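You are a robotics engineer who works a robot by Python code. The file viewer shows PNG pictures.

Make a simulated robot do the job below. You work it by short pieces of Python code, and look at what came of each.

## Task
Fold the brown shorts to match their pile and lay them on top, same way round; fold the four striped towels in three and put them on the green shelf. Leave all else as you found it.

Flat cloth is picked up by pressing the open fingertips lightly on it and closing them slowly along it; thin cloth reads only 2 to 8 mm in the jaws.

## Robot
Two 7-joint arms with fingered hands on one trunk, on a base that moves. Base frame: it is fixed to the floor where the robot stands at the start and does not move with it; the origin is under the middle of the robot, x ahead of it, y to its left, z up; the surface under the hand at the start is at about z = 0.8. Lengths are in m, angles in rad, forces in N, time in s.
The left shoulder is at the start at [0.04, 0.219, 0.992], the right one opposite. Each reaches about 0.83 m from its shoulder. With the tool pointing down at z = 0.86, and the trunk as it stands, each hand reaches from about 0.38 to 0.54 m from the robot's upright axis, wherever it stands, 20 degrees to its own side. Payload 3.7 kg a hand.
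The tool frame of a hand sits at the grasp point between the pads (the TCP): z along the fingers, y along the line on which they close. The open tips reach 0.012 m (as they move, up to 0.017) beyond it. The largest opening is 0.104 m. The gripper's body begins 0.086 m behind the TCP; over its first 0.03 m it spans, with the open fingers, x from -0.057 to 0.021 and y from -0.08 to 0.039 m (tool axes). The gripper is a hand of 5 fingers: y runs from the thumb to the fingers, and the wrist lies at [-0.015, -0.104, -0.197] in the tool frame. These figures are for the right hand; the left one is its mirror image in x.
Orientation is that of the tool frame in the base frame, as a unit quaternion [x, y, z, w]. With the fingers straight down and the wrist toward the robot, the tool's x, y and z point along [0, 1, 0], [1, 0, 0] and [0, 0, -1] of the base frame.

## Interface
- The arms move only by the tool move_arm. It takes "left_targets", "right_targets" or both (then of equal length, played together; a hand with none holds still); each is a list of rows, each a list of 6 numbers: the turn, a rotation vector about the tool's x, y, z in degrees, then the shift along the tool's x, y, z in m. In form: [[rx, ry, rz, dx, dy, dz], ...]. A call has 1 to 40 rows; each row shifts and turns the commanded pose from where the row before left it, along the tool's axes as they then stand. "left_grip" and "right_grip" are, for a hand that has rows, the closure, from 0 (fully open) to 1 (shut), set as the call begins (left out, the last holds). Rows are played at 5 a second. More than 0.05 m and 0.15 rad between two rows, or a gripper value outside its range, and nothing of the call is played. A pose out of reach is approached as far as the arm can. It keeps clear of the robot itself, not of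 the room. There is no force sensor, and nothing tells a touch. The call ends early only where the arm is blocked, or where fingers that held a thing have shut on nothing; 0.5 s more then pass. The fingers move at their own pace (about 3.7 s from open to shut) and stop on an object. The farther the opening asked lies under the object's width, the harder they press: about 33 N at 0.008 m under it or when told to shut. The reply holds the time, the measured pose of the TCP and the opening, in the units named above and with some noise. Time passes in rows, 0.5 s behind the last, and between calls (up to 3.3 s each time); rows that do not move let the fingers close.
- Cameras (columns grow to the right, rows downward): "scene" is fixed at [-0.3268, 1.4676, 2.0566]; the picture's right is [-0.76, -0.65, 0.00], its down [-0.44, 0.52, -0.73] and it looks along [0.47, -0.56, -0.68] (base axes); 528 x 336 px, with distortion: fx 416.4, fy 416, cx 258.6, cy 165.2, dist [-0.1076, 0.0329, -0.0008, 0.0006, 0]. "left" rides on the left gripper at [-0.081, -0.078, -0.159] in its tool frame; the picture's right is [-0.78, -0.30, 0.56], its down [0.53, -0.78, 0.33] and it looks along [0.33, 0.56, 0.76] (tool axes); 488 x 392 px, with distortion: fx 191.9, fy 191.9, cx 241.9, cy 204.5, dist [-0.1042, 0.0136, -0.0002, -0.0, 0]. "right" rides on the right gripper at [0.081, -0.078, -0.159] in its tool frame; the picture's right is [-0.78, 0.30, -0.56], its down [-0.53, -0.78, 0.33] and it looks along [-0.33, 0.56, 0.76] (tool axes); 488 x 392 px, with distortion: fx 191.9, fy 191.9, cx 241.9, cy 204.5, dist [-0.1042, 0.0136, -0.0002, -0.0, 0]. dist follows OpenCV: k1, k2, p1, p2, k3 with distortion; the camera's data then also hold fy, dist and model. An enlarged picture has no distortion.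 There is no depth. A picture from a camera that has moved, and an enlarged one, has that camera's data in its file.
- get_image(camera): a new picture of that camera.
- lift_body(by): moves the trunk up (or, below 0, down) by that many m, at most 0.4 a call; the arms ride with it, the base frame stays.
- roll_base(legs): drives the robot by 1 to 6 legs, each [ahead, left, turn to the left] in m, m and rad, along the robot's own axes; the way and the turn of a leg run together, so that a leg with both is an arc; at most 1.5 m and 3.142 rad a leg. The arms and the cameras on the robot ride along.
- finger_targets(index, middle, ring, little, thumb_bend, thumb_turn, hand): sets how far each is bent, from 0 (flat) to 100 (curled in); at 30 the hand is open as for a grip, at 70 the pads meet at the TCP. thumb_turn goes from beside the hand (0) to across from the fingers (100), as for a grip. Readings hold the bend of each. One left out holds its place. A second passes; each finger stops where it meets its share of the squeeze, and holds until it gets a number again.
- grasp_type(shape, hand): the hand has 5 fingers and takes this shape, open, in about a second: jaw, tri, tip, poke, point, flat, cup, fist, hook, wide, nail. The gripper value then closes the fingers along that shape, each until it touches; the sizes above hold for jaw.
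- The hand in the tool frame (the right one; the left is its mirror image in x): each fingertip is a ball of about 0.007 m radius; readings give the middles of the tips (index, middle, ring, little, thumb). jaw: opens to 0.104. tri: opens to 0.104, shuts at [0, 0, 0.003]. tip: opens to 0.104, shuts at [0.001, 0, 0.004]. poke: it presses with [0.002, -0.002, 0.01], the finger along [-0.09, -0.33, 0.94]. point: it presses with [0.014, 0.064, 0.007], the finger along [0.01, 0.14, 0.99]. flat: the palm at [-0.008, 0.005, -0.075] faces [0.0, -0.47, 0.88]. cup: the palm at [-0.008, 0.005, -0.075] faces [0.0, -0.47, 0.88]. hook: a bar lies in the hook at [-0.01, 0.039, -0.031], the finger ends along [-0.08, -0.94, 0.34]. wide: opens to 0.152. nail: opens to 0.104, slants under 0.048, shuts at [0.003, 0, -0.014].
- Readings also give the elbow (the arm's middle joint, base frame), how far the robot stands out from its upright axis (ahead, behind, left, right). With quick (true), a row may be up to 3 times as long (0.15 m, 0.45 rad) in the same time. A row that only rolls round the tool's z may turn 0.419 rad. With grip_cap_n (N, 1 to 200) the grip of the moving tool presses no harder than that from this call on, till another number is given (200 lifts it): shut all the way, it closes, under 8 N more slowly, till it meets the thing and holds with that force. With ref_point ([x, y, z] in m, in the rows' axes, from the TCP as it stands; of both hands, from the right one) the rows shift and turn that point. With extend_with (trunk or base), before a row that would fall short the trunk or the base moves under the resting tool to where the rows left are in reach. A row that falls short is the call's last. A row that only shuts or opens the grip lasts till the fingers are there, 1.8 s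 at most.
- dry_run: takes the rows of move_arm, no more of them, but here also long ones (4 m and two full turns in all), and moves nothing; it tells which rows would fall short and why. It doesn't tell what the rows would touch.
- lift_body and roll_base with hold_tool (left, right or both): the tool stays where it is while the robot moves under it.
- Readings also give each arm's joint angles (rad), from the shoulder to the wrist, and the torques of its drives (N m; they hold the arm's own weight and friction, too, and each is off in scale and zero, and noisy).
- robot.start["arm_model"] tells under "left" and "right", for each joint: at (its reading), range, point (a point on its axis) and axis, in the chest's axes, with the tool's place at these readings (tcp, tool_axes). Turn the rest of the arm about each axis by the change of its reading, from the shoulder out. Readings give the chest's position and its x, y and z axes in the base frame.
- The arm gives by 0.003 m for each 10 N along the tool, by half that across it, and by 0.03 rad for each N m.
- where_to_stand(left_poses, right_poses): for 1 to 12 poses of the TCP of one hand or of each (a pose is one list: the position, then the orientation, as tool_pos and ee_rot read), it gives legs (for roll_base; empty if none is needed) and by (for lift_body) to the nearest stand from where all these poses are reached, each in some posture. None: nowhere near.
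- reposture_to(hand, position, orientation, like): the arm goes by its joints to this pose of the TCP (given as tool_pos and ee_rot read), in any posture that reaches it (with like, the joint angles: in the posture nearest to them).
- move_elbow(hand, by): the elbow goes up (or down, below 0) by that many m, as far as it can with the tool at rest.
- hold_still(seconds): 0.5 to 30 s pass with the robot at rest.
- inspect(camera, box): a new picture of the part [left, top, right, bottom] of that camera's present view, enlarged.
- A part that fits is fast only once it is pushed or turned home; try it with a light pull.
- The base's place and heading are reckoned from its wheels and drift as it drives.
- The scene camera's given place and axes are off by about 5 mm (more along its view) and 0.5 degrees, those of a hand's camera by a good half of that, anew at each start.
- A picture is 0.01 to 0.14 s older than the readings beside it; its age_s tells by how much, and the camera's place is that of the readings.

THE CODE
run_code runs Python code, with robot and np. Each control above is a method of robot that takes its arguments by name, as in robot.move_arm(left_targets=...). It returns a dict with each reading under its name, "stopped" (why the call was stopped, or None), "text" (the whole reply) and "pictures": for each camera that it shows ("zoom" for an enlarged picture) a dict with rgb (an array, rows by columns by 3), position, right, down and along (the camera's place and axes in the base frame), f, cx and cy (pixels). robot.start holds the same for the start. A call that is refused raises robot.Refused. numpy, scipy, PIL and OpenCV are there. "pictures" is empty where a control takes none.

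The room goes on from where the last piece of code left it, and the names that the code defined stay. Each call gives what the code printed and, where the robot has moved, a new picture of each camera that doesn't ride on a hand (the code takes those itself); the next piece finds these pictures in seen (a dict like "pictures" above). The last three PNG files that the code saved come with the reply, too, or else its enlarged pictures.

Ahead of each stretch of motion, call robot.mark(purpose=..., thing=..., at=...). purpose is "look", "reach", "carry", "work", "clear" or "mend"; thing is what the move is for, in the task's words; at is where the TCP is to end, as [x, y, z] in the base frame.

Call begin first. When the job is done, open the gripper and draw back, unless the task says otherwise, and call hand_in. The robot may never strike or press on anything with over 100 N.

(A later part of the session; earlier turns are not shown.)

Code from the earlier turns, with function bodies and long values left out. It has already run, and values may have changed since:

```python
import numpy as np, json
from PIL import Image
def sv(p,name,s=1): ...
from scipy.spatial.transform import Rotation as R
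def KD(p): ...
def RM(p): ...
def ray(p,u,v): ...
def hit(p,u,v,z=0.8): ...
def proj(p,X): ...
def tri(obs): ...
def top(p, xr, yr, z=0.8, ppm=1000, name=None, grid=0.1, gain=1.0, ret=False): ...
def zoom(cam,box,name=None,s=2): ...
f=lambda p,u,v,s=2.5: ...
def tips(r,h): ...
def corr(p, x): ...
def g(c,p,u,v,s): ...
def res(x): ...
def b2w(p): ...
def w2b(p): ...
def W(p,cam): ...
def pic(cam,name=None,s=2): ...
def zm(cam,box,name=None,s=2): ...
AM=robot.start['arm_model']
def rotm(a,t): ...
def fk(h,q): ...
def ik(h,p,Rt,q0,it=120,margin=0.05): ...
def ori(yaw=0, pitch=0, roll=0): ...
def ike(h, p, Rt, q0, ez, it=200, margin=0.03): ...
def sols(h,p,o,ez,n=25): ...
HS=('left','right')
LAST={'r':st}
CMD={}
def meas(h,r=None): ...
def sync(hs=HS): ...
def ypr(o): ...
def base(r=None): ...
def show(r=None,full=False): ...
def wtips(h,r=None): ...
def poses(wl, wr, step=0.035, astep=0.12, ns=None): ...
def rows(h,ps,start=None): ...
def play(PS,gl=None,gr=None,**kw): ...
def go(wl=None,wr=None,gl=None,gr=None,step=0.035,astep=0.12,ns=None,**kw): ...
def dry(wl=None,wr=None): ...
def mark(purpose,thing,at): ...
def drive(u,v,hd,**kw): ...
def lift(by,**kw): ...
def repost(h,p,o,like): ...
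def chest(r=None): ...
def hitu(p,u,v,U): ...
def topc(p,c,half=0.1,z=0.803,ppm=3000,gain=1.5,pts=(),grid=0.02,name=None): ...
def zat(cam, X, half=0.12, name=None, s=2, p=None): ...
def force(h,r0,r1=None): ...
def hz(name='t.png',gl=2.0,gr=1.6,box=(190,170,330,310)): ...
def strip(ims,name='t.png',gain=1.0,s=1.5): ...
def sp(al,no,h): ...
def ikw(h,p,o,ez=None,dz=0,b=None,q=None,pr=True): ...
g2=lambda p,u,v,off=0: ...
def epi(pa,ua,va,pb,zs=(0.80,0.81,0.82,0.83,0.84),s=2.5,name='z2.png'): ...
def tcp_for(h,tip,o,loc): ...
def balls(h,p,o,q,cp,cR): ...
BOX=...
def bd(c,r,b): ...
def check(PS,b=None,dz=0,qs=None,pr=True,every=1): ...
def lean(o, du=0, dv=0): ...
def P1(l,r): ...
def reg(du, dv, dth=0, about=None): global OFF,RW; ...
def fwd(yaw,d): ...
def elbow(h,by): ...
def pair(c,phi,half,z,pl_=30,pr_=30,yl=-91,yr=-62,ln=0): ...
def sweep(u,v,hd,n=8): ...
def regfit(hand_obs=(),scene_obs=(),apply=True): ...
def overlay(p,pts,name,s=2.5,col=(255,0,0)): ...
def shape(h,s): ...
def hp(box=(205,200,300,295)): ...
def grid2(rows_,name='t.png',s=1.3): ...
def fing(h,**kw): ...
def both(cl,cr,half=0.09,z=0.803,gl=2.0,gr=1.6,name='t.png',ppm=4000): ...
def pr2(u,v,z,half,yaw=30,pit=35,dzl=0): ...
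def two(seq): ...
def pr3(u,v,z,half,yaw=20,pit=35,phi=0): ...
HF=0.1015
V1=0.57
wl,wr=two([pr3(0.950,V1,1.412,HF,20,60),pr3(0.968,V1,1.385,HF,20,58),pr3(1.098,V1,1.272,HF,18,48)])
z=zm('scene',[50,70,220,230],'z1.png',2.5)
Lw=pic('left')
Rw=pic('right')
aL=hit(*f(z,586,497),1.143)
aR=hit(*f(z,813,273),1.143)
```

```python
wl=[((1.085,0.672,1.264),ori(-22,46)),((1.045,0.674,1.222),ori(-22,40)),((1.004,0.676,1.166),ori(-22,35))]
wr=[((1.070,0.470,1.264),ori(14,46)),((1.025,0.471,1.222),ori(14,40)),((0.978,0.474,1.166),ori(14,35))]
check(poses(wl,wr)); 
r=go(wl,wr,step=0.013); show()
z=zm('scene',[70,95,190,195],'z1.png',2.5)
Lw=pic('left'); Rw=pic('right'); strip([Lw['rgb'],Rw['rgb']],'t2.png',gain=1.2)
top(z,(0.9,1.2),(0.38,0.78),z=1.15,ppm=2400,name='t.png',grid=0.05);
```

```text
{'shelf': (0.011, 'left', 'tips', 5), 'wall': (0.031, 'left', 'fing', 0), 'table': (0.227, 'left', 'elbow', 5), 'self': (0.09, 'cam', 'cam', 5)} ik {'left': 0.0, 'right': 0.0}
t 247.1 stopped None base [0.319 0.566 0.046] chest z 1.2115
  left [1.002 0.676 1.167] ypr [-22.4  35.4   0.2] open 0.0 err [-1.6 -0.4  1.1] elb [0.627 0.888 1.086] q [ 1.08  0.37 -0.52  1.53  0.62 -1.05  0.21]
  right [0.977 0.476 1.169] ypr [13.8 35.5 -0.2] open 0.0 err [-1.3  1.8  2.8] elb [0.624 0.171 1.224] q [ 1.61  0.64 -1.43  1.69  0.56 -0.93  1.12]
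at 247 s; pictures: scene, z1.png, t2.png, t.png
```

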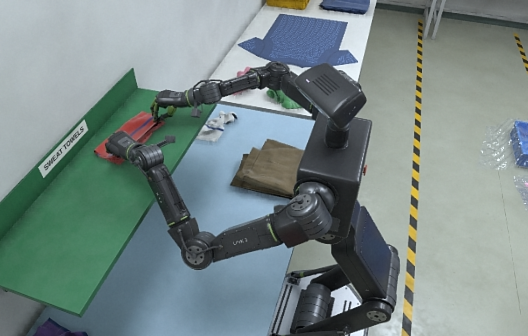

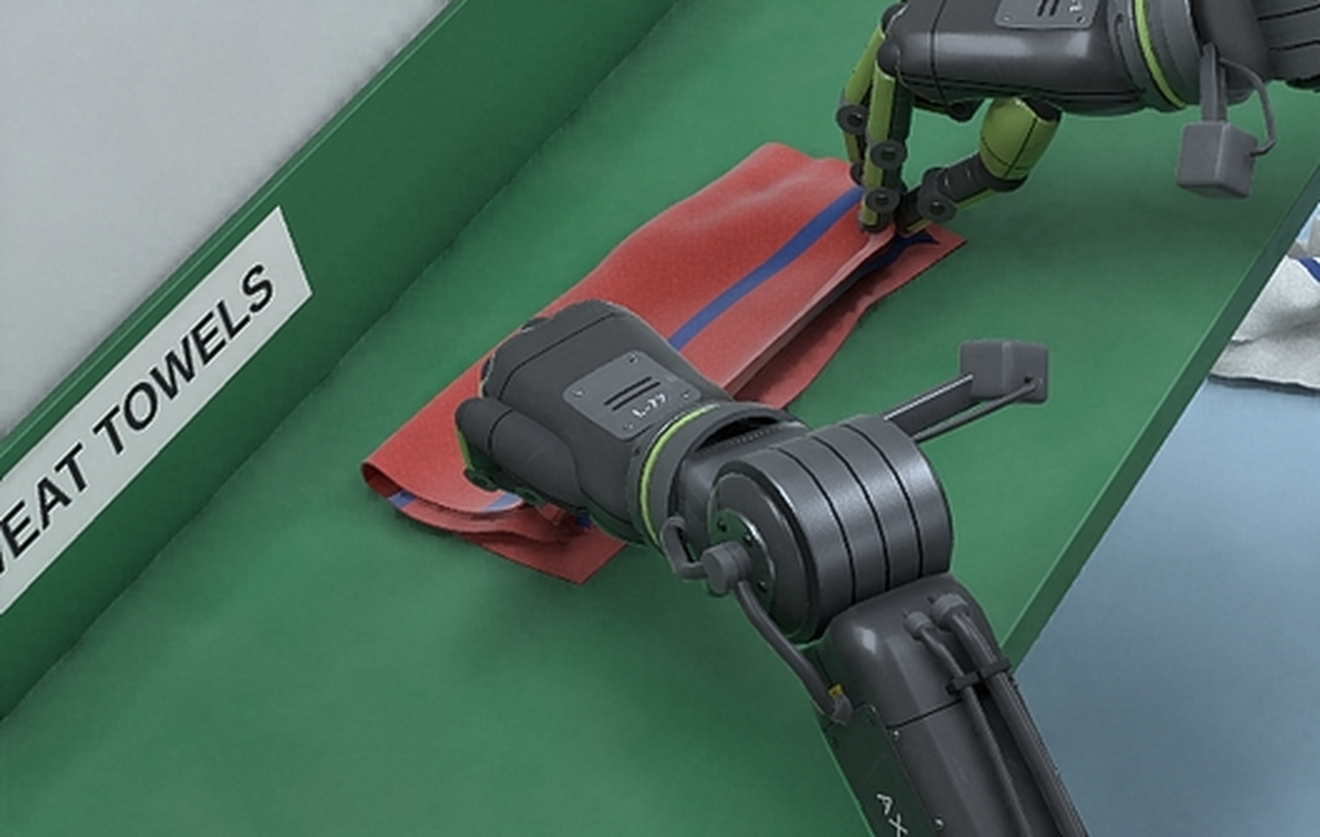

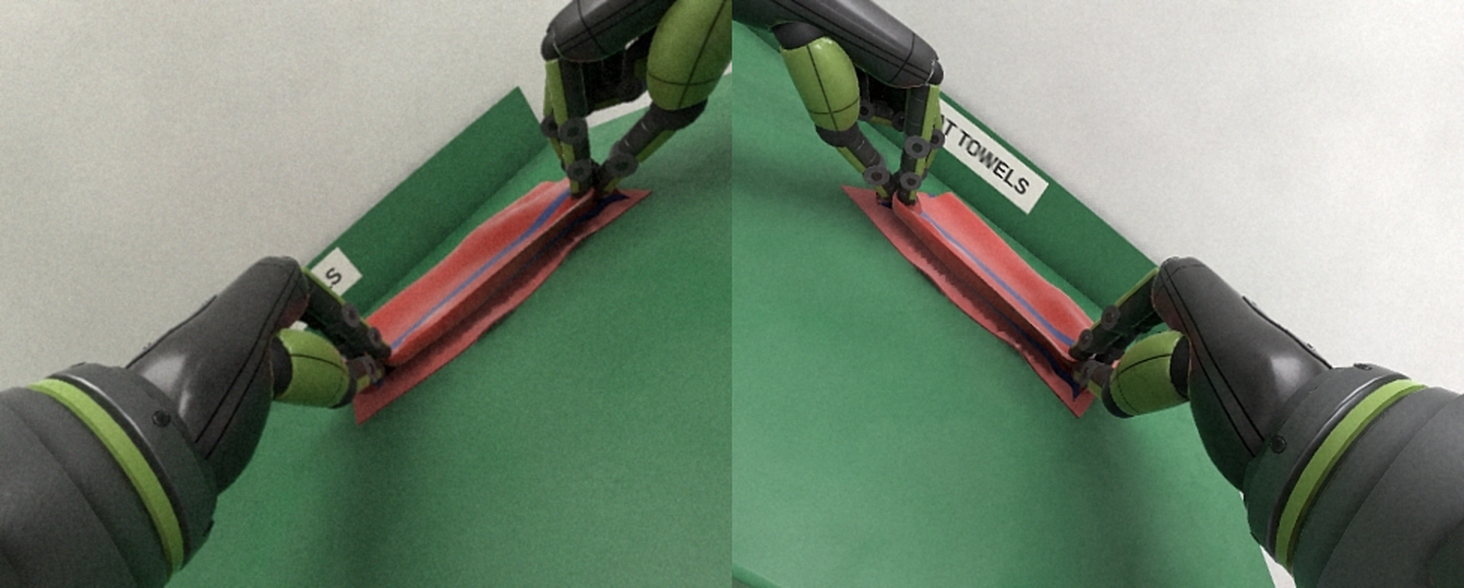

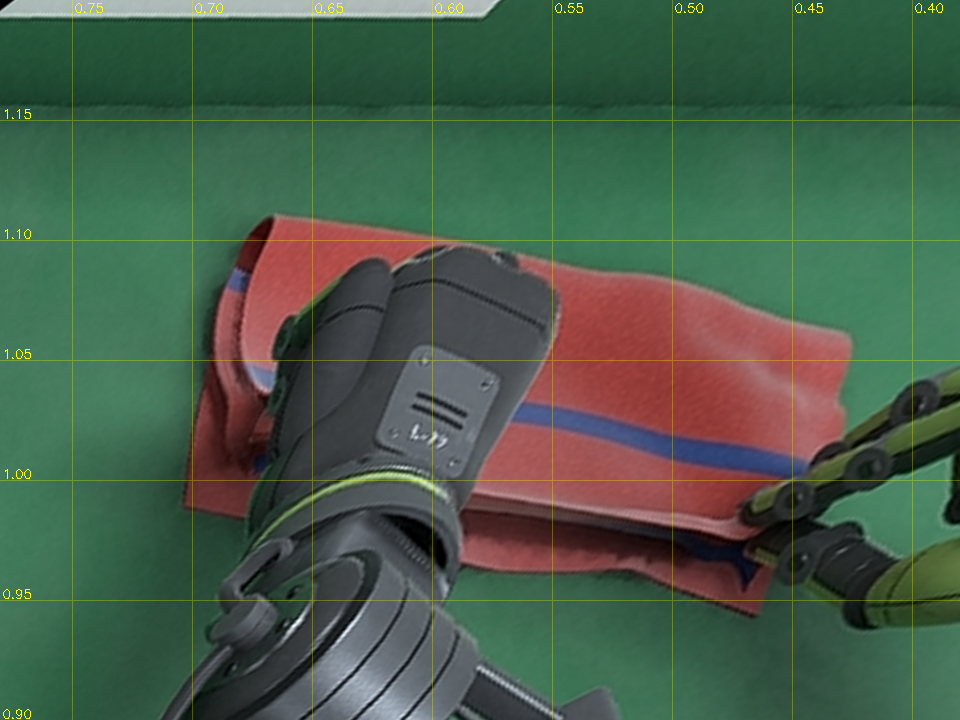

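```python
show()
import inspect as _i
```

```text
t 247.1 stopped None base [0.319 0.566 0.046] chest z 1.2115
  left [1.002 0.676 1.167] ypr [-22.4  35.4   0.2] open 0.0 err [-1.6 -0.4  1.1] elb [0.627 0.888 1.086] q [ 1.08  0.37 -0.52  1.53  0.62 -1.05  0.21]
  right [0.977 0.476 1.169] ypr [13.8 35.5 -0.2] open 0.0 err [-1.3  1.8  2.8] elb [0.624 0.171 1.224] q [ 1.61  0.64 -1.43  1.69  0.56 -0.93  1.12]
at 247 s; pictures: none, as the robot has not moved
```

```python
print(BOX)
S=zat('scene',[1.0,0.6,1.14],0.3)
Image.fromarray(S['rgb']).save('a.png')
Lw=pic('left');Rw=pic('right')
strip([Lw['rgb'],Rw['rgb']],'b.png',1.3)
```

```text
{'shelf': ((0.82, 0.277, 1.12), (1.17, 1.183, 1.14)), 'brR': ((0.89, 0.32, 1.093), (1.17, 0.345, 1.12)), 'brL': ((0.89, 1.13, 1.093), (1.17, 1.155, 1.12)), 'wall': ((1.15, -2, 0), (1.3, 3, 2)), 'table': ((0.425, -1.5, 0.76), (1.15, 2.2, 0.8))}
at 247 s; pictures: a.png, b.png
```

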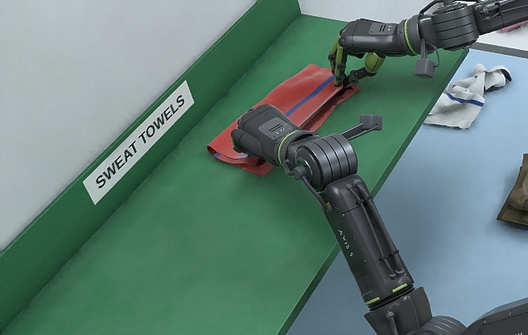

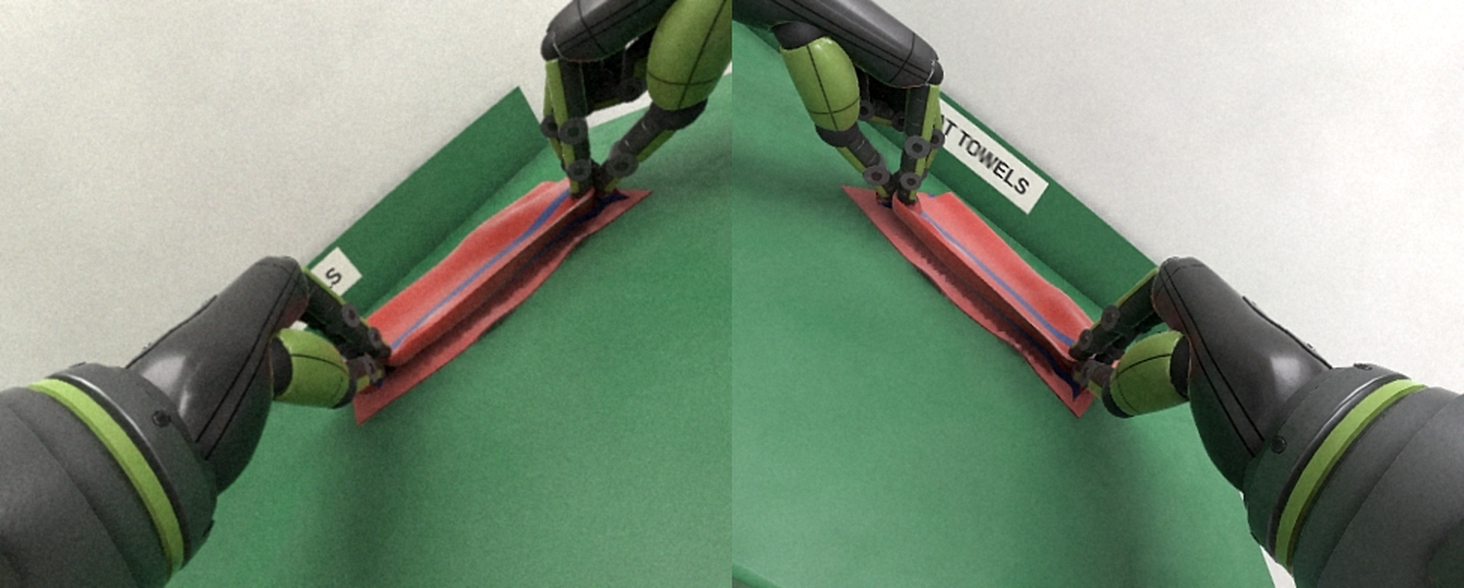

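```python
print(tri([g2(Lw,358,425),g2(Rw,843,187,732)]))
print(tri([g2(Lw,652,191),g2(Rw,1078,418,732)]))
print(wtips('left').round(3)); print(wtips('right').round(3))
both((1.02,0.67),(0.99,0.48),half=0.11,z=1.145,gl=1.5,gr=1.3,ppm=3200)
```

```text
(array([1.005, 0.71 , 1.134]), [0.001200451274021019, 0.0012004512740210129])
(array([0.958, 0.46 , 1.137]), [0.00018480844131641644, 0.00018480844131614946])
[[1.003 0.666 1.165]
 [1.01  0.682 1.166]
 [0.973 0.715 1.219]
 [0.974 0.727 1.221]
 [0.999 0.677 1.162]]
[[0.977 0.487 1.166]
 [0.979 0.467 1.165]
 [0.942 0.441 1.219]
 [0.942 0.429 1.223]
 [0.971 0.475 1.162]]
at 247 s; pictures: t.png
```

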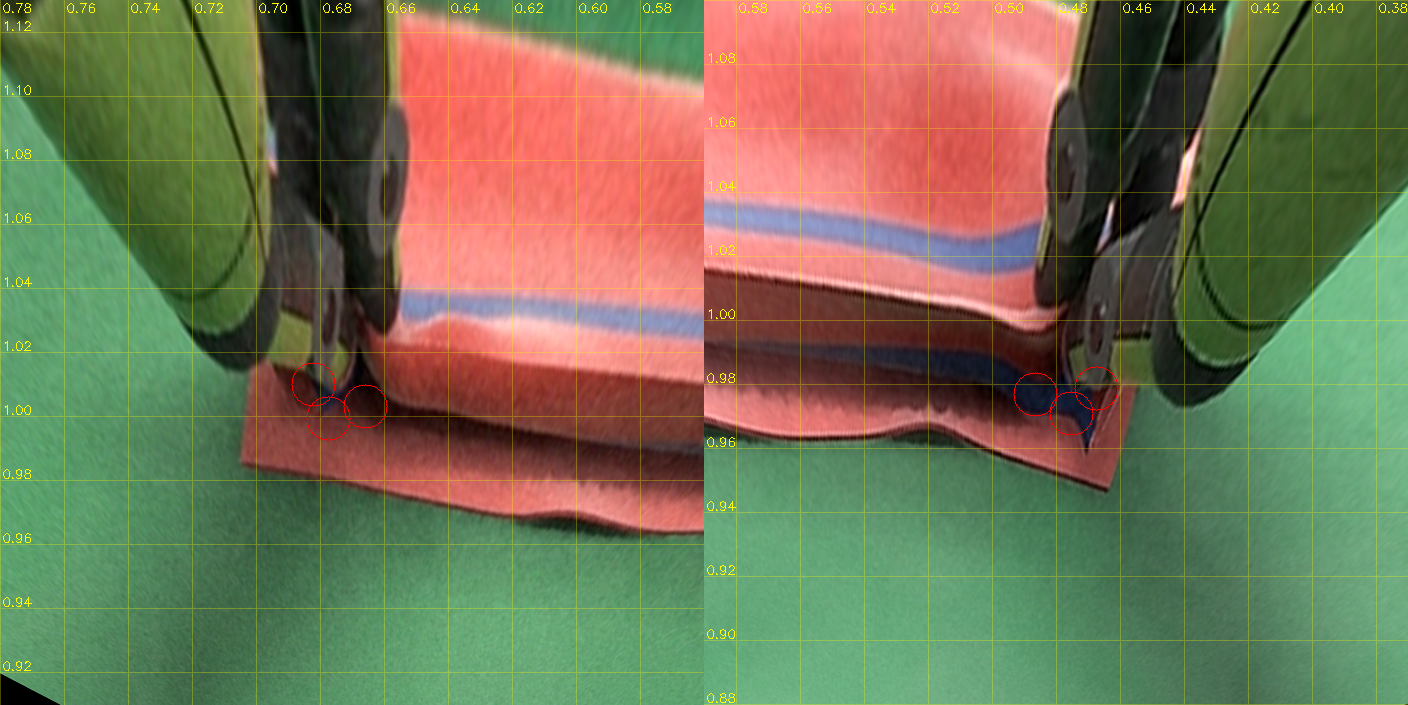

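```python
pl,ol=CMD['left']; prr,orr=CMD['right']
mark('work','red striped towel',pl+[-0.006,0,-0.003])
go([(pl+[-0.005,0.001,-0.003],None)],[(prr+[-0.011,0.001,-0.003],None)],ns=[2])
pl,ol=CMD['left']; prr,orr=CMD['right']
mark('clear','red striped towel',pl+[-0.03,0,0.055])
wl=[(pl+[-0.006,0,0.008],ori(-22,24)),(pl+[-0.016,0,0.055],ori(-22,10))]
wr=[(prr+[-0.006,0,0.008],ori(14,24)),(prr+[-0.016,0,0.055],ori(14,10))]
check(poses(wl,wr,ns=[6,4]))
go(wl,wr,gl=0.6,gr=0.6,ns=[6,4]); show()
S=zat('scene',[1.0,0.6,1.14],0.2)
Image.fromarray(S['rgb']).resize((1056,672),Image.LANCZOS).save('a.png')
Lw=pic('left');Rw=pic('right')
strip([Lw['rgb'],Rw['rgb']],'b.png',1.3)
```

```text
{'shelf': (0.009, 'left', 'tips', 0), 'wall': (0.101, 'left', 'fing', 8), 'table': (0.229, 'left', 'elbow', 0), 'self': (0.058, 'cam', 'cam', 9)} ik {'left': 0.0003, 'right': 0.0}
t 250.5 stopped None base [0.319 0.566 0.046] chest z 1.2135
  left [0.982 0.678 1.218] ypr [-22.1  10.1  -0. ] open 0.042 err [-1.1  0.9  0.4] elb [0.666 0.85  1.199] q [ 1.47  0.25 -0.59  1.16  0.8  -1.53  0.14]
  right [0.951 0.476 1.219] ypr [13.9 10.3 -0.3] open 0.0431 err [0.  1.2 0.9] elb [0.638 0.218 1.295] q [ 1.84  0.47 -1.39  1.35  1.23 -1.26  0.69]
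at 250 s; pictures: scene, a.png, b.png
```

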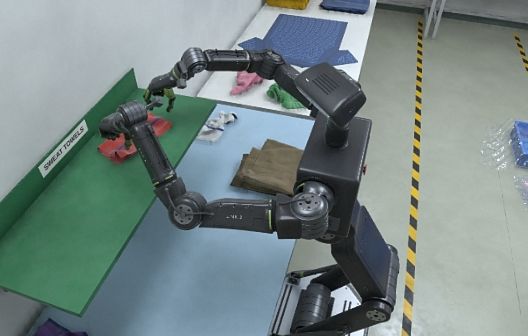

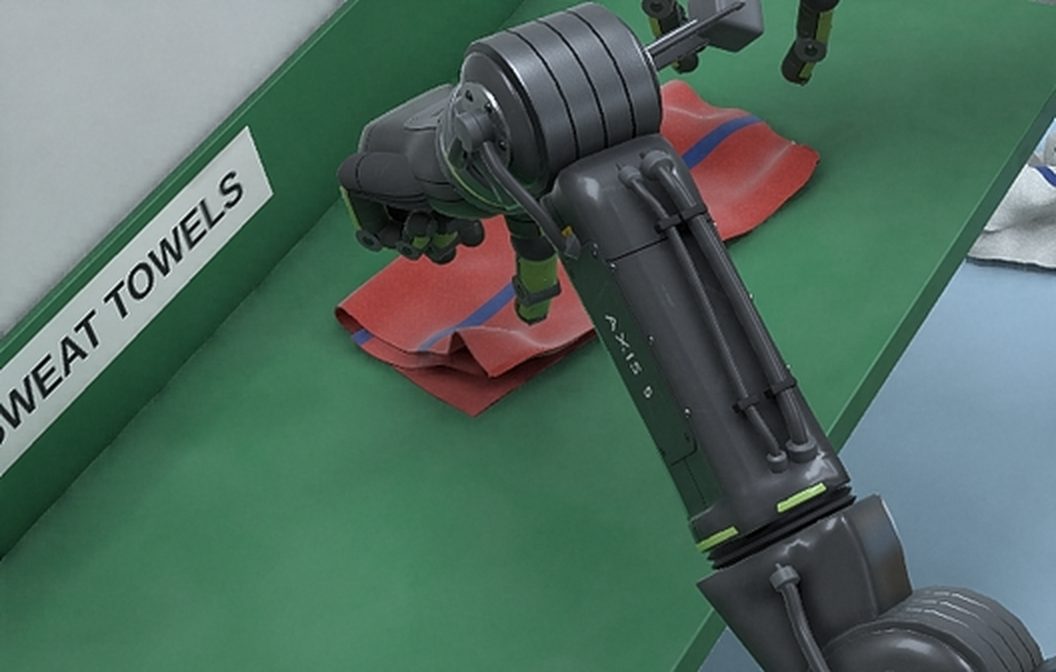

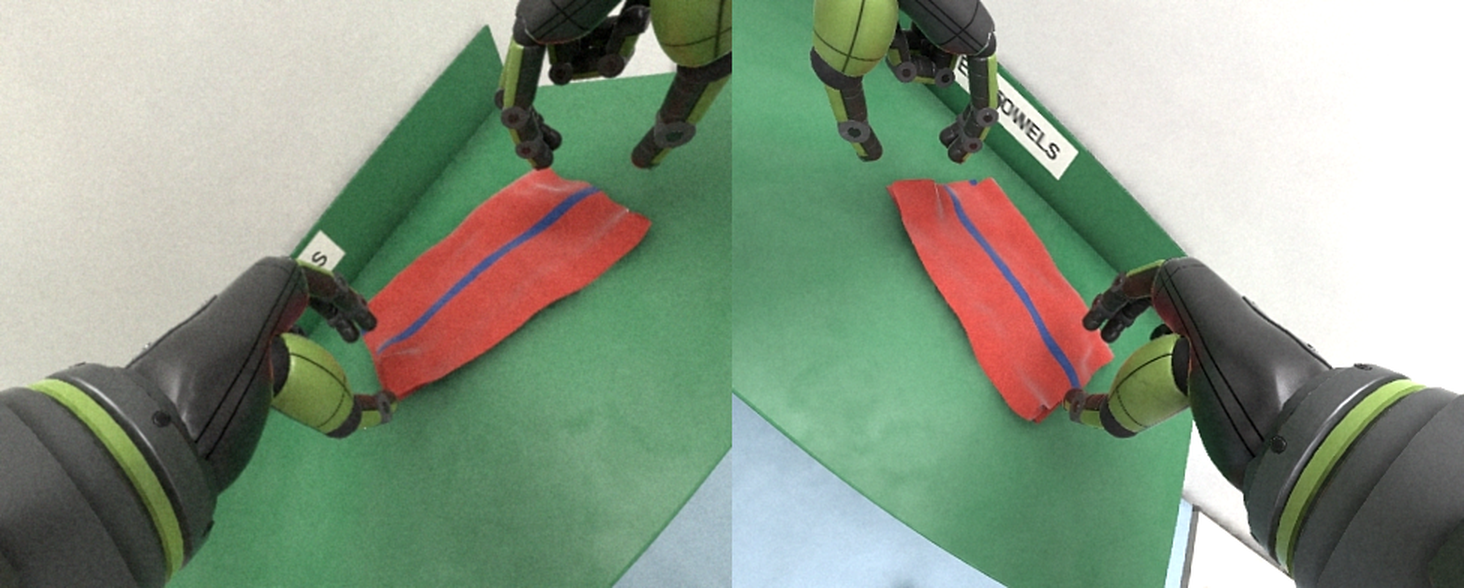

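```python
a=top(Lw,(0.88,1.18),(0.38,0.78),z=1.15,ppm=1800,grid=0.05,gain=1.4)
b=top(Rw,(0.88,1.18),(0.38,0.78),z=1.15,ppm=1800,grid=0.05,gain=1.2)
Image.fromarray(np.hstack([a,b])).save('t.png')
Sc=pic('scene')
Z=zat('scene',[0.96,0.04,0.81],0.16)
Image.fromarray(Z['rgb']).resize((Z['rgb'].shape[1]*2,Z['rgb'].shape[0]*2),Image.LANCZOS).save('a.png')
top(Z,(0.78,1.14),(-0.16,0.24),z=0.81,ppm=2200,grid=0.05,name='b.png')
print(Z['rgb'].shape)
```

```text
(335, 528, 3)
at 250 s; pictures: t.png, a.png, b.png
```

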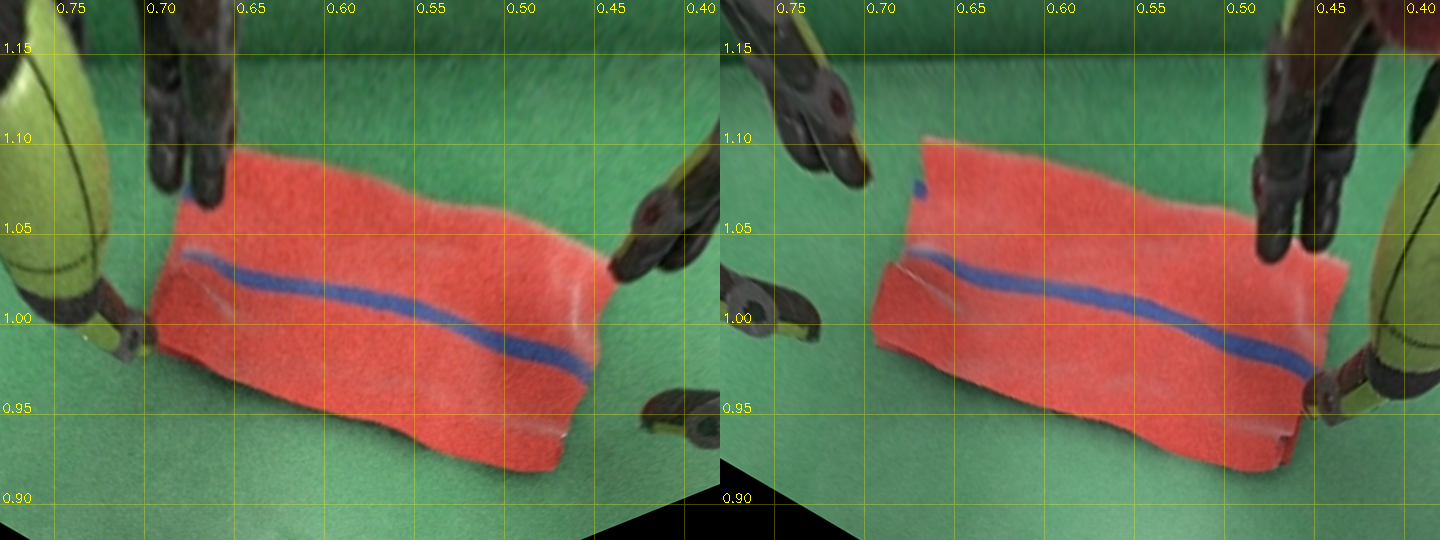

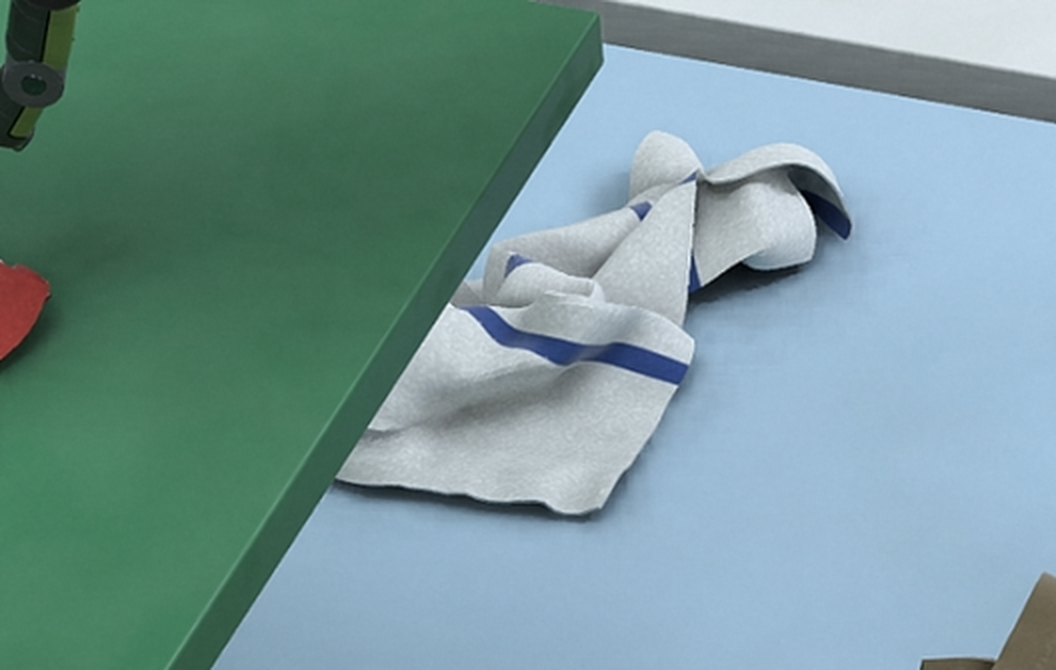

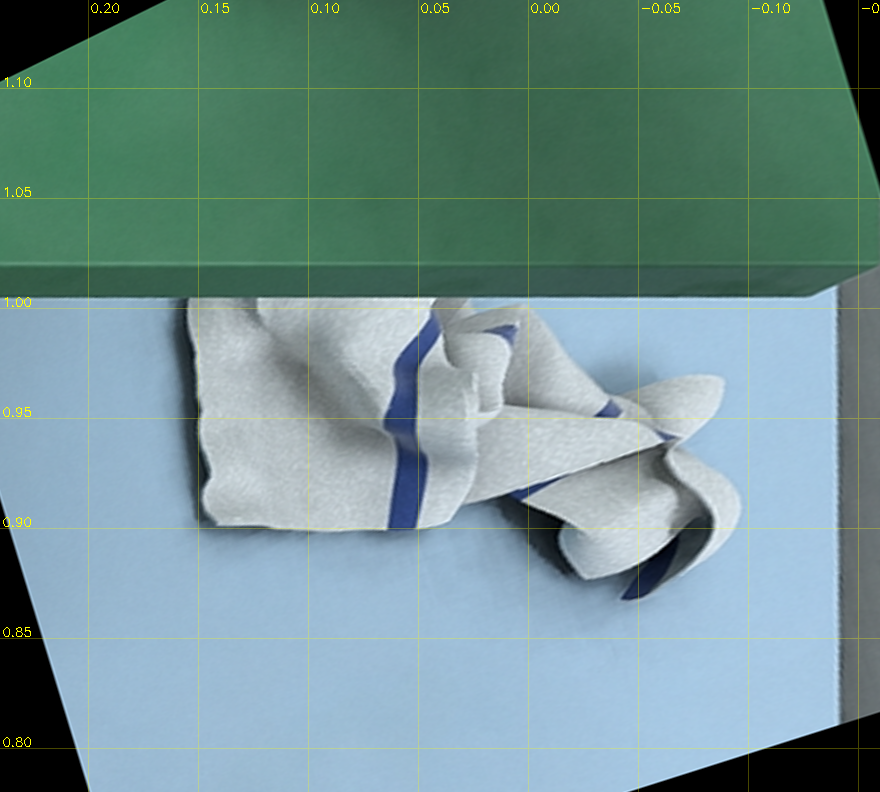

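```python
print(LAST['r']['text'])
Sc=pic('scene','a.png',2.5)
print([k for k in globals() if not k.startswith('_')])
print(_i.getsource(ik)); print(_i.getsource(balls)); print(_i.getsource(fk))
```

```text
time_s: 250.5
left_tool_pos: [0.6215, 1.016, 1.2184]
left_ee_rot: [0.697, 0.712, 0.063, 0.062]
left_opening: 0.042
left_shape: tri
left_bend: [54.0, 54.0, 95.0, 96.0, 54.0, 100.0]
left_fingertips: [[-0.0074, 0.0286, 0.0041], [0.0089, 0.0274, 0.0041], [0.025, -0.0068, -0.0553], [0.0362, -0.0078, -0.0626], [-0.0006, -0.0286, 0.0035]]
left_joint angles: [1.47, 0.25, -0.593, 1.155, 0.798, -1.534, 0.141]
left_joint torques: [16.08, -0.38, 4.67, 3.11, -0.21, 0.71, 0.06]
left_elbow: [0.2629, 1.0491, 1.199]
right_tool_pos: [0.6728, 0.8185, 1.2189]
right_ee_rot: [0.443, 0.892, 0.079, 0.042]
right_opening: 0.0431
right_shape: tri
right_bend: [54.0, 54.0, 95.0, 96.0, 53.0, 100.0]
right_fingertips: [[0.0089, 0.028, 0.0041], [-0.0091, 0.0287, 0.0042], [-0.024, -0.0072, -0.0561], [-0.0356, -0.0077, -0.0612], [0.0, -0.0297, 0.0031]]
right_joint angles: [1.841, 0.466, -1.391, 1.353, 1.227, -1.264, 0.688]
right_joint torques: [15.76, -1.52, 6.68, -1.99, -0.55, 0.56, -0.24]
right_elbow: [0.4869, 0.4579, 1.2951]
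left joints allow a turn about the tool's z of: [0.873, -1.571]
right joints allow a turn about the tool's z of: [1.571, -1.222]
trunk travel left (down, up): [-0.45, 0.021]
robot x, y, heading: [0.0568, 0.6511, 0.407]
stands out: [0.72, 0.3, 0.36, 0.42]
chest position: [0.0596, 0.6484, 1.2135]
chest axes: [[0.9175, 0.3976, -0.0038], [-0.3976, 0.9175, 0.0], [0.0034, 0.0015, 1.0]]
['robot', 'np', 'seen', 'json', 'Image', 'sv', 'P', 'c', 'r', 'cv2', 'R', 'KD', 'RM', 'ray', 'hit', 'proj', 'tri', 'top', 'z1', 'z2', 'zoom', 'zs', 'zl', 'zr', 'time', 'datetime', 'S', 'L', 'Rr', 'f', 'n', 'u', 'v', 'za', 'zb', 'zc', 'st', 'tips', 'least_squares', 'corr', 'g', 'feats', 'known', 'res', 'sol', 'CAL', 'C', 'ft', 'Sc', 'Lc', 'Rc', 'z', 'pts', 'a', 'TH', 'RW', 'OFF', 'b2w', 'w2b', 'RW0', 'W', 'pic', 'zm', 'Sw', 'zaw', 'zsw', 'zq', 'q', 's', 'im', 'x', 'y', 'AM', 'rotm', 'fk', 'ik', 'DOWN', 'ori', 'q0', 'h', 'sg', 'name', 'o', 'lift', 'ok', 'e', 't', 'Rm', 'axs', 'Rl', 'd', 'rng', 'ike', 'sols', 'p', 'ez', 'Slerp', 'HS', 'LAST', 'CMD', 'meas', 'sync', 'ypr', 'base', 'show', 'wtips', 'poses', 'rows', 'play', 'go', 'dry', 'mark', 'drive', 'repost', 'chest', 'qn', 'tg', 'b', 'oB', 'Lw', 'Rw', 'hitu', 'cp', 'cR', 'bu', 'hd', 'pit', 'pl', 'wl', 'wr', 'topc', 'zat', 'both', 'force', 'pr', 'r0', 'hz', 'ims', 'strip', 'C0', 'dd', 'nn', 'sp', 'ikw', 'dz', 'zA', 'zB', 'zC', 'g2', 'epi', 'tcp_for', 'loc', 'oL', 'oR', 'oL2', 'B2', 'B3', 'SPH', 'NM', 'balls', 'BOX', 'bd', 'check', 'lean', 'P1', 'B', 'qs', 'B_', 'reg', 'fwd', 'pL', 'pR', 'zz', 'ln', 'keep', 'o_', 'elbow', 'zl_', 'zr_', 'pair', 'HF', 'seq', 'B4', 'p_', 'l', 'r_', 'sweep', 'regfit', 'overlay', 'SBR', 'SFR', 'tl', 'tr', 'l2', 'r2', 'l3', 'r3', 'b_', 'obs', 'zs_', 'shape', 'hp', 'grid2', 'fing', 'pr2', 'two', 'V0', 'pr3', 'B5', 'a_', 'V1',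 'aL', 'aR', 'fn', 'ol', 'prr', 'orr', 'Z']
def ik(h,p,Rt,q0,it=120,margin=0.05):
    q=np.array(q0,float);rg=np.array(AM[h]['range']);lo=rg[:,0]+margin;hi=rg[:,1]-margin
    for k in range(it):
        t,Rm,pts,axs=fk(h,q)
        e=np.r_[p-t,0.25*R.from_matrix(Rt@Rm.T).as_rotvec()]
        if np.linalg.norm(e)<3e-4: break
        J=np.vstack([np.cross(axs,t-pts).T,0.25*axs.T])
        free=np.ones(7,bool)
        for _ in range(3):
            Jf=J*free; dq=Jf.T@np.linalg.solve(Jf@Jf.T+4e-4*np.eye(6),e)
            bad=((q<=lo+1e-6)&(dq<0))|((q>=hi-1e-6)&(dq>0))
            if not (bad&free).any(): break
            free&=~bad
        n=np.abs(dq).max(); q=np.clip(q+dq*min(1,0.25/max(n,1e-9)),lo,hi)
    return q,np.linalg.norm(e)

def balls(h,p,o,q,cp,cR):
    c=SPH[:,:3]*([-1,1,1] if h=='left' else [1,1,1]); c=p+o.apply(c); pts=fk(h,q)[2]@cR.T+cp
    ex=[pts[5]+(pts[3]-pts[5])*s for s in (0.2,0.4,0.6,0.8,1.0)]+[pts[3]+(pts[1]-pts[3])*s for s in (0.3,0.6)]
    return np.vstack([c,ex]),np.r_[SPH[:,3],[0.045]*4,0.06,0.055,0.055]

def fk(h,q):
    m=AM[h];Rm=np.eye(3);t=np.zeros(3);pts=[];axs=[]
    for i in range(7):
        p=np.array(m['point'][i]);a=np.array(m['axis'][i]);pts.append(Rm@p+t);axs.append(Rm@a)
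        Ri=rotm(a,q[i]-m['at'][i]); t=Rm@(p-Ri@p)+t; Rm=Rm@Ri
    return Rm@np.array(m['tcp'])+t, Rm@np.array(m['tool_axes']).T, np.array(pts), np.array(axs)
at 250 s; pictures: a.png
```

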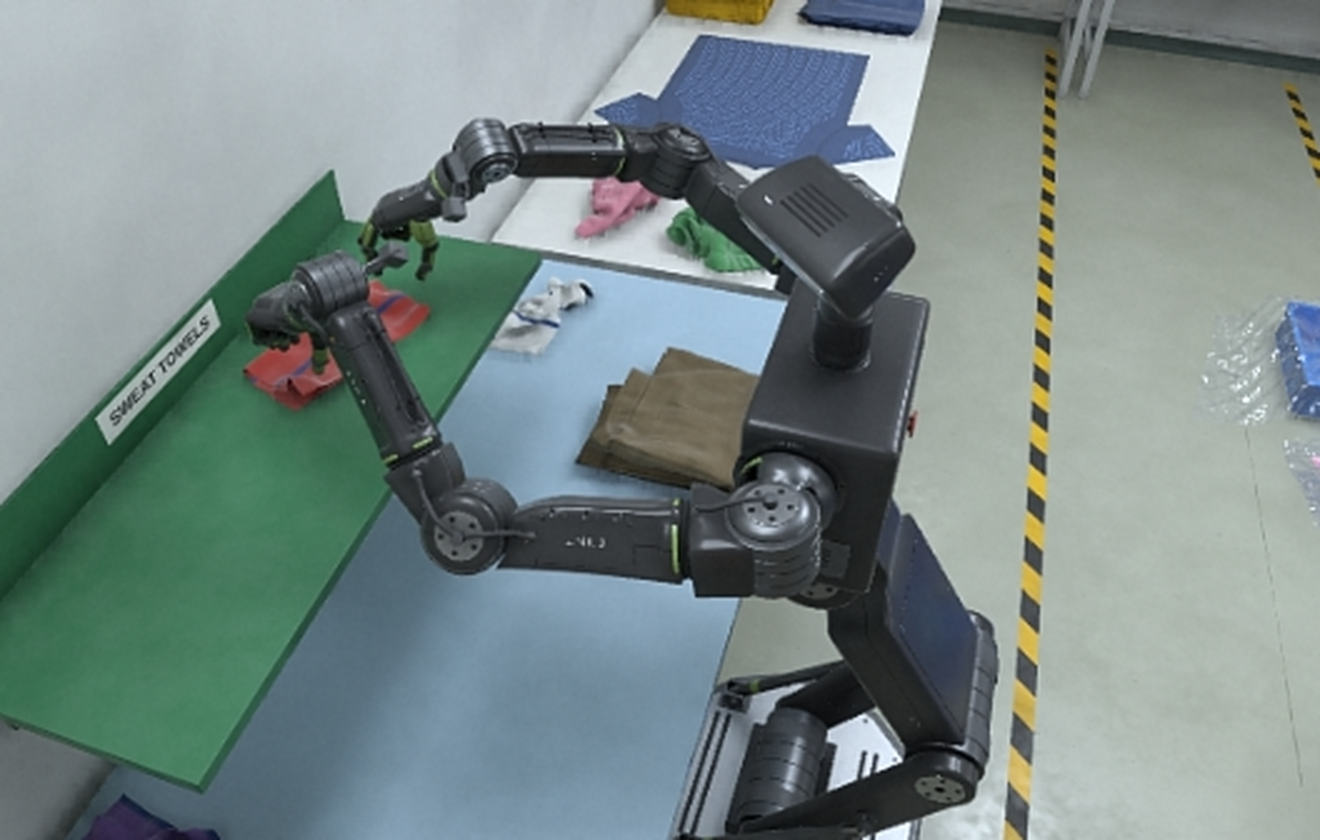

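```python
ps=robot.start['pictures']
print(ps.keys())
strip([ps['left']['rgb'],ps['right']['rgb']],'a.png',1.3)
Image.fromarray(ps['scene']['rgb']).resize((1320,840),Image.LANCZOS).save('b.png')
for k in ('zl','zr','za','zb','zc','zA','zB','zC','zaw','zsw','zq','zl_','zr_','zs_'):
    v_=globals()[k]
    if isinstance(v_,dict): print(k,np.round(v_['position'],2),np.round(v_['along'],2),round(v_['f']))
```

```text
dict_keys(['scene', 'right', 'left'])
zl [0.32 0.38 1.18] [ 0.56  0.33 -0.76] 307
zr [0.34 0.14 1.16] [ 0.56 -0.33 -0.76] 318
za [-0.33  1.47  2.06] [ 0.47 -0.56 -0.68] 869
zb [-0.33  1.47  2.06] [ 0.47 -0.56 -0.68] 1528
zc [0.28 1.48 2.05] [ 0.22 -0.69 -0.69] 900
zA [0.48 0.86 1.08] [ 0.61  0.23 -0.76] 336
zB [0.38 0.6  0.97] [ 0.73 -0.41 -0.55] 258
zC [0.46 0.86 0.92] [ 0.94  0.22 -0.26] 264
zaw [0.28 1.48 2.05] [ 0.22 -0.69 -0.69] 869
zsw [0.28 1.48 2.05] [ 0.22 -0.69 -0.69] 1982
zq [-0.33  1.47  2.06] [ 0.47 -0.56 -0.68] 492
zl_ [0.38 0.33 1.09] [ 0.71  0.32 -0.63] 433
zr_ [0.37 0.16 1.09] [ 0.75 -0.21 -0.63] 634
zs_ [0.28 1.48 2.05] [ 0.22 -0.69 -0.69] 1773
at 250 s; pictures: a.png, b.png
```

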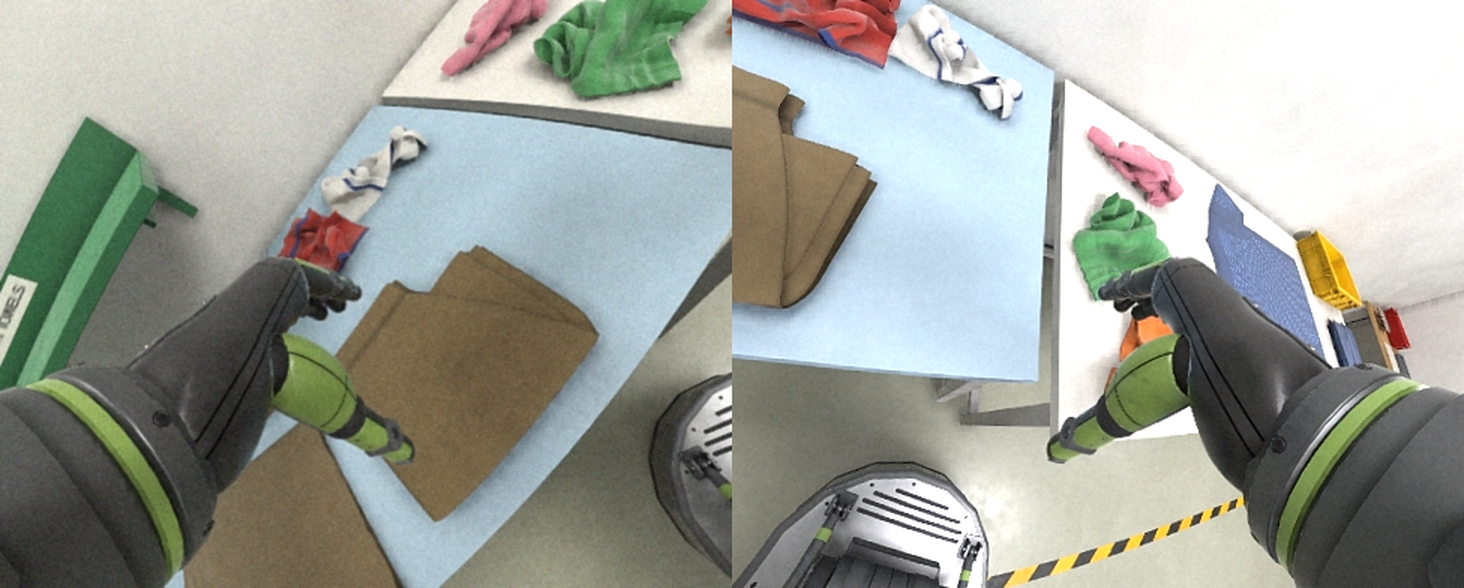

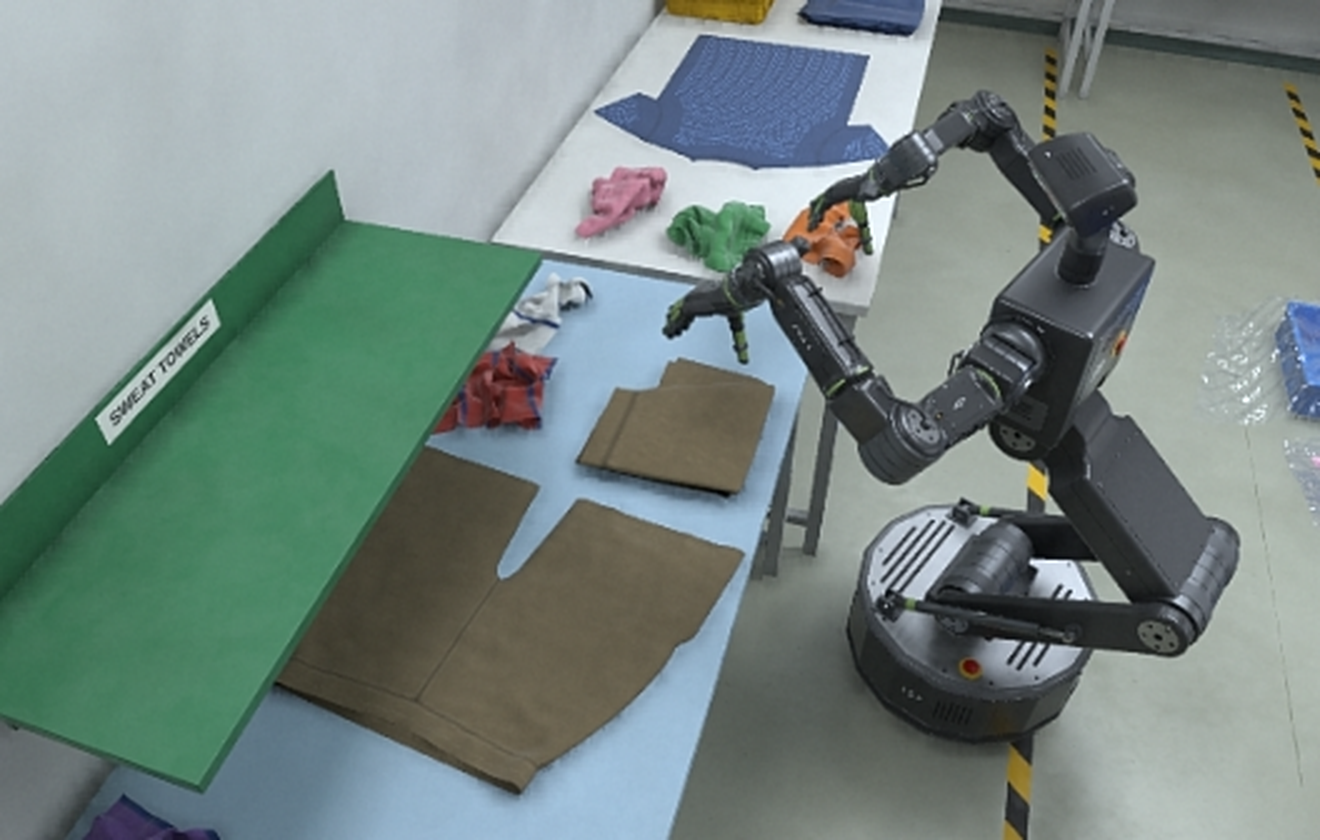

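```python
print('leg',hit(*f(Sc,770,575),z=0),hit(*f(Sc,810,553),z=0))
def reach(h,p,o,b,cz,q0=None,n=6):
    cp=np.array([b[0],b[1],cz]); cR=R.from_euler('z',b[2],degrees=True).as_matrix()
    q0=np.array(q0 if q0 is not None else LAST['r'][h+'_joint angles'])
    q,e=ik(h,cR.T@(np.array(p)-cp),cR.T@o.as_matrix(),q0,it=150)
    el=fk(h,q)[2][3]@cR.T+cp
    return q,e,el
print(AM['right']['range'])
for cz in (1.21,1.1,1.0):
  for bu in (0.30,):
    for u_ in (0.85,0.91,0.97,1.03,1.08):
        q,e,el=reach('right',(u_,0.13,0.815),ori(10,-1),(bu,0.30,0),cz)
        print(cz,bu,u_,round(e,4),q.round(2),el.round(2))
```

```text
leg [ 0.463 -0.11   0.   ] [ 0.382 -0.206  0.   ]
[[-1.15192, 2.96706], [-0.40143, 2.56563], [-2.56563, 2.56563], [0.03491, 2.51327], [-2.86234, 2.86234], [-2.00713, 2.00713], [-3.00197, 3.00197]]
1.21 0.3 0.85 0.0 [ 1.21  0.71 -1.69  1.58  0.69 -0.84  1.07] [ 0.58 -0.11  1.12]
1.21 0.3 0.91 0.0001 [ 1.23  0.57 -1.66  1.28  0.87 -0.75  0.86] [ 0.6  -0.08  1.11]
1.21 0.3 0.97 0.0001 [ 1.23  0.39 -1.61  0.88  1.1  -0.67  0.54] [ 0.62 -0.02  1.11]
1.21 0.3 1.03 0.0121 [ 1.24  0.03 -1.42  0.13  1.45 -0.61 -0.11] [0.64 0.09 1.11]
1.21 0.3 1.08 0.057 [ 1.24  0.02 -1.74  0.09  1.8  -0.53 -0.14] [0.64 0.09 1.1 ]
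1.1 0.3 0.85 0.0001 [ 1.4   0.78 -1.61  1.75  0.9  -1.03  0.98] [ 0.57 -0.13  1.06]
1.1 0.3 0.91 0.0001 [ 1.4   0.66 -1.59  1.46  1.01 -0.96  0.8 ] [ 0.6  -0.1   1.05]
1.1 0.3 0.97 0.0001 [ 1.4   0.49 -1.55  1.1   1.14 -0.89  0.57] [ 0.62 -0.05  1.05]
1.1 0.3 1.03 0.0001 [ 1.4   0.21 -1.46  0.51  1.33 -0.84  0.17] [0.65 0.03 1.05]
1.1 0.3 1.08 0.0328 [ 1.41 -0.02 -1.57  0.08  1.67 -0.74 -0.18] [0.65 0.11 1.05]
1.0 0.3 0.85 0.0 [ 1.57  0.8  -1.52  1.78  1.1  -1.2   0.89] [ 0.57 -0.13  1.  ]
1.0 0.3 0.91 0.0001 [ 1.56  0.67 -1.51  1.5   1.15 -1.13  0.73] [ 0.6 -0.1  1. ]
1.0 0.3 0.97 0.0002 [ 1.55  0.51 -1.49  1.15  1.23 -1.07  0.53] [ 0.63 -0.06  1.  ]
1.0 0.3 1.03 0.0002 [ 1.56  0.26 -1.44  0.61  1.34 -1.01  0.2 ] [0.65 0.02 1.  ]
1.0 0.3 1.08 0.0556 [ 1.57  0.08 -1.51  0.23  1.52 -0.9  -0.02] [0.66 0.07 1.  ]
at 250 s; pictures: none, as the robot has not moved
```

```python
sweep(0.30,0.36,0)
B=(0.30,0.36,0); sh=np.array([B[0]-base()[0],B[1]-base()[1],0])
keep=dict(CMD)
for h in HS: CMD[h]=(keep[h][0]+sh,keep[h][1])
wl=[((0.80,0.52,1.225),ori(-22,12)),((0.70,0.52,1.19),ori(-25,15)),((0.66,0.50,1.12),ori(-25,20)),((0.66,0.50,1.10),ori(-25,20))]
wr=[((0.80,0.18,1.215),ori(5,10)),((0.77,0.13,1.12),ori(-8,8)),((0.81,0.125,0.96),ori(-25,5)),((0.89,0.135,0.885),ori(-40,0))]
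PS=poses(wl,wr)
qs,_,_=check(PS,b=B,pr=2)
for h in HS: CMD[h]=PS[h][-1]
qs,_,_=check(poses(None,[((0.915,0.14,0.815),ori(-45,-1))]),b=B,qs=qs,pr=2)
CMD.update(keep)
```

```text
{'shelf': (0.061, 'left', 'tips', 0.0), 'wall': (0.101, 'left', 'fing', 0.0), 'table': (0.339, 'left', 'elbow', 0.0), 'chest': (np.float64(0.006), 0.0)}
   {'shelf': (0.01, 'right', 'cam', 15), 'wall': (0.153, 'left', 'fing', 0), 'table': (0.137, 'right', 'palm', 17), 'self': (0.08, 'cam', 'cam', 0)} ik {'left': 0.0475, 'right': 0.0001}
      left [ 0.79  0.31 -0.57  1.34  0.81 -1.96  0.21] [ 1.41  0.75 -0.26  2.46  1.13 -1.61  0.67]
      right [ 1.35  0.55 -1.66  1.46  0.69 -1.51  0.76] [ 1.9   1.05 -1.36  2.21  1.25 -1.3   1.73]
   {'shelf': (0.045, 'right', 'wrist', 0), 'wall': (0.185, 'right', 'fing', 2), 'table': (0.067, 'right', 'palm', 2), 'self': (0.258, 'fing', 'wrist', 0)} ik {'left': 0.0475, 'right': 0.0001}
      left [ 0.79  0.76 -0.37  2.46  1.03 -1.67  0.63] [ 0.8   0.77 -0.35  2.46  1.03 -1.65  0.64]
      right [ 1.24  0.43 -1.67  1.13  0.72 -1.37  1.74] [ 1.31  0.54 -1.66  1.36  0.74 -1.28  1.75]
at 250 s; pictures: none, as the robot has not moved
```

```python
B=(0.27,0.30,0); sweep(*B); sh=np.array([B[0]-base()[0],B[1]-base()[1],0])
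keep=dict(CMD)
for h in HS: CMD[h]=(keep[h][0]+sh,keep[h][1])
print(CMD['right'][0])
wr=[((0.84,0.12,1.20),ori(8,10)),((0.81,0.075,1.10),ori(-5,8)),((0.83,0.075,0.97),ori(-22,5)),((0.875,0.10,0.885),ori(-35,2))]
PS=poses(None,wr)
qs,_,_=check(PS,b=B,pr=2)
CMD['right']=PS['right'][-1]
qs,_,_=check(poses(None,[((0.90,0.13,0.84),ori(-45,-1)),((0.915,0.14,0.815),ori(-45,-1))]),b=B,qs=qs,pr=2)
CMD.update(keep)
```

```text
{'shelf': (0.061, 'left', 'tips', 0.0), 'wall': (0.101, 'left', 'fing', 0.0), 'table': (0.339, 'left', 'elbow', 0.0), 'chest': (np.float64(0.006), 0.0)}
[0.902 0.209 1.218]
   {'shelf': (0.046, 'right', 'cam', 13), 'wall': (0.15, 'left', 'fing', 0), 'table': (0.137, 'right', 'palm', 14), 'self': (0.08, 'cam', 'cam', 0)} ik {'left': 0.0001, 'right': 0.0001}
      left [ 1.47  0.24 -0.6   1.14  0.79 -1.53  0.14] [ 1.47  0.24 -0.6   1.14  0.79 -1.53  0.14]
      right [ 1.33  0.52 -1.64  1.41  0.7  -1.4   0.72] [ 1.83  0.94 -1.39  1.95  1.23 -1.28  1.67]
   {'shelf': (0.061, 'right', 'wrist', 1), 'wall': (0.15, 'left', 'fing', 0), 'table': (0.067, 'right', 'palm', 2), 'self': (0.225, 'tips', 'cam', 0)} ik {'left': 0.0001, 'right': 0.0003}
      left [ 1.47  0.24 -0.6   1.14  0.79 -1.53  0.14] [ 1.47  0.24 -0.6   1.14  0.79 -1.53  0.14]
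      right [ 1.23  0.19 -1.63  0.84  0.71 -1.37  1.68] [ 1.3   0.41 -1.62  1.24  0.73 -1.27  1.73]
at 250 s; pictures: none, as the robot has not moved
```

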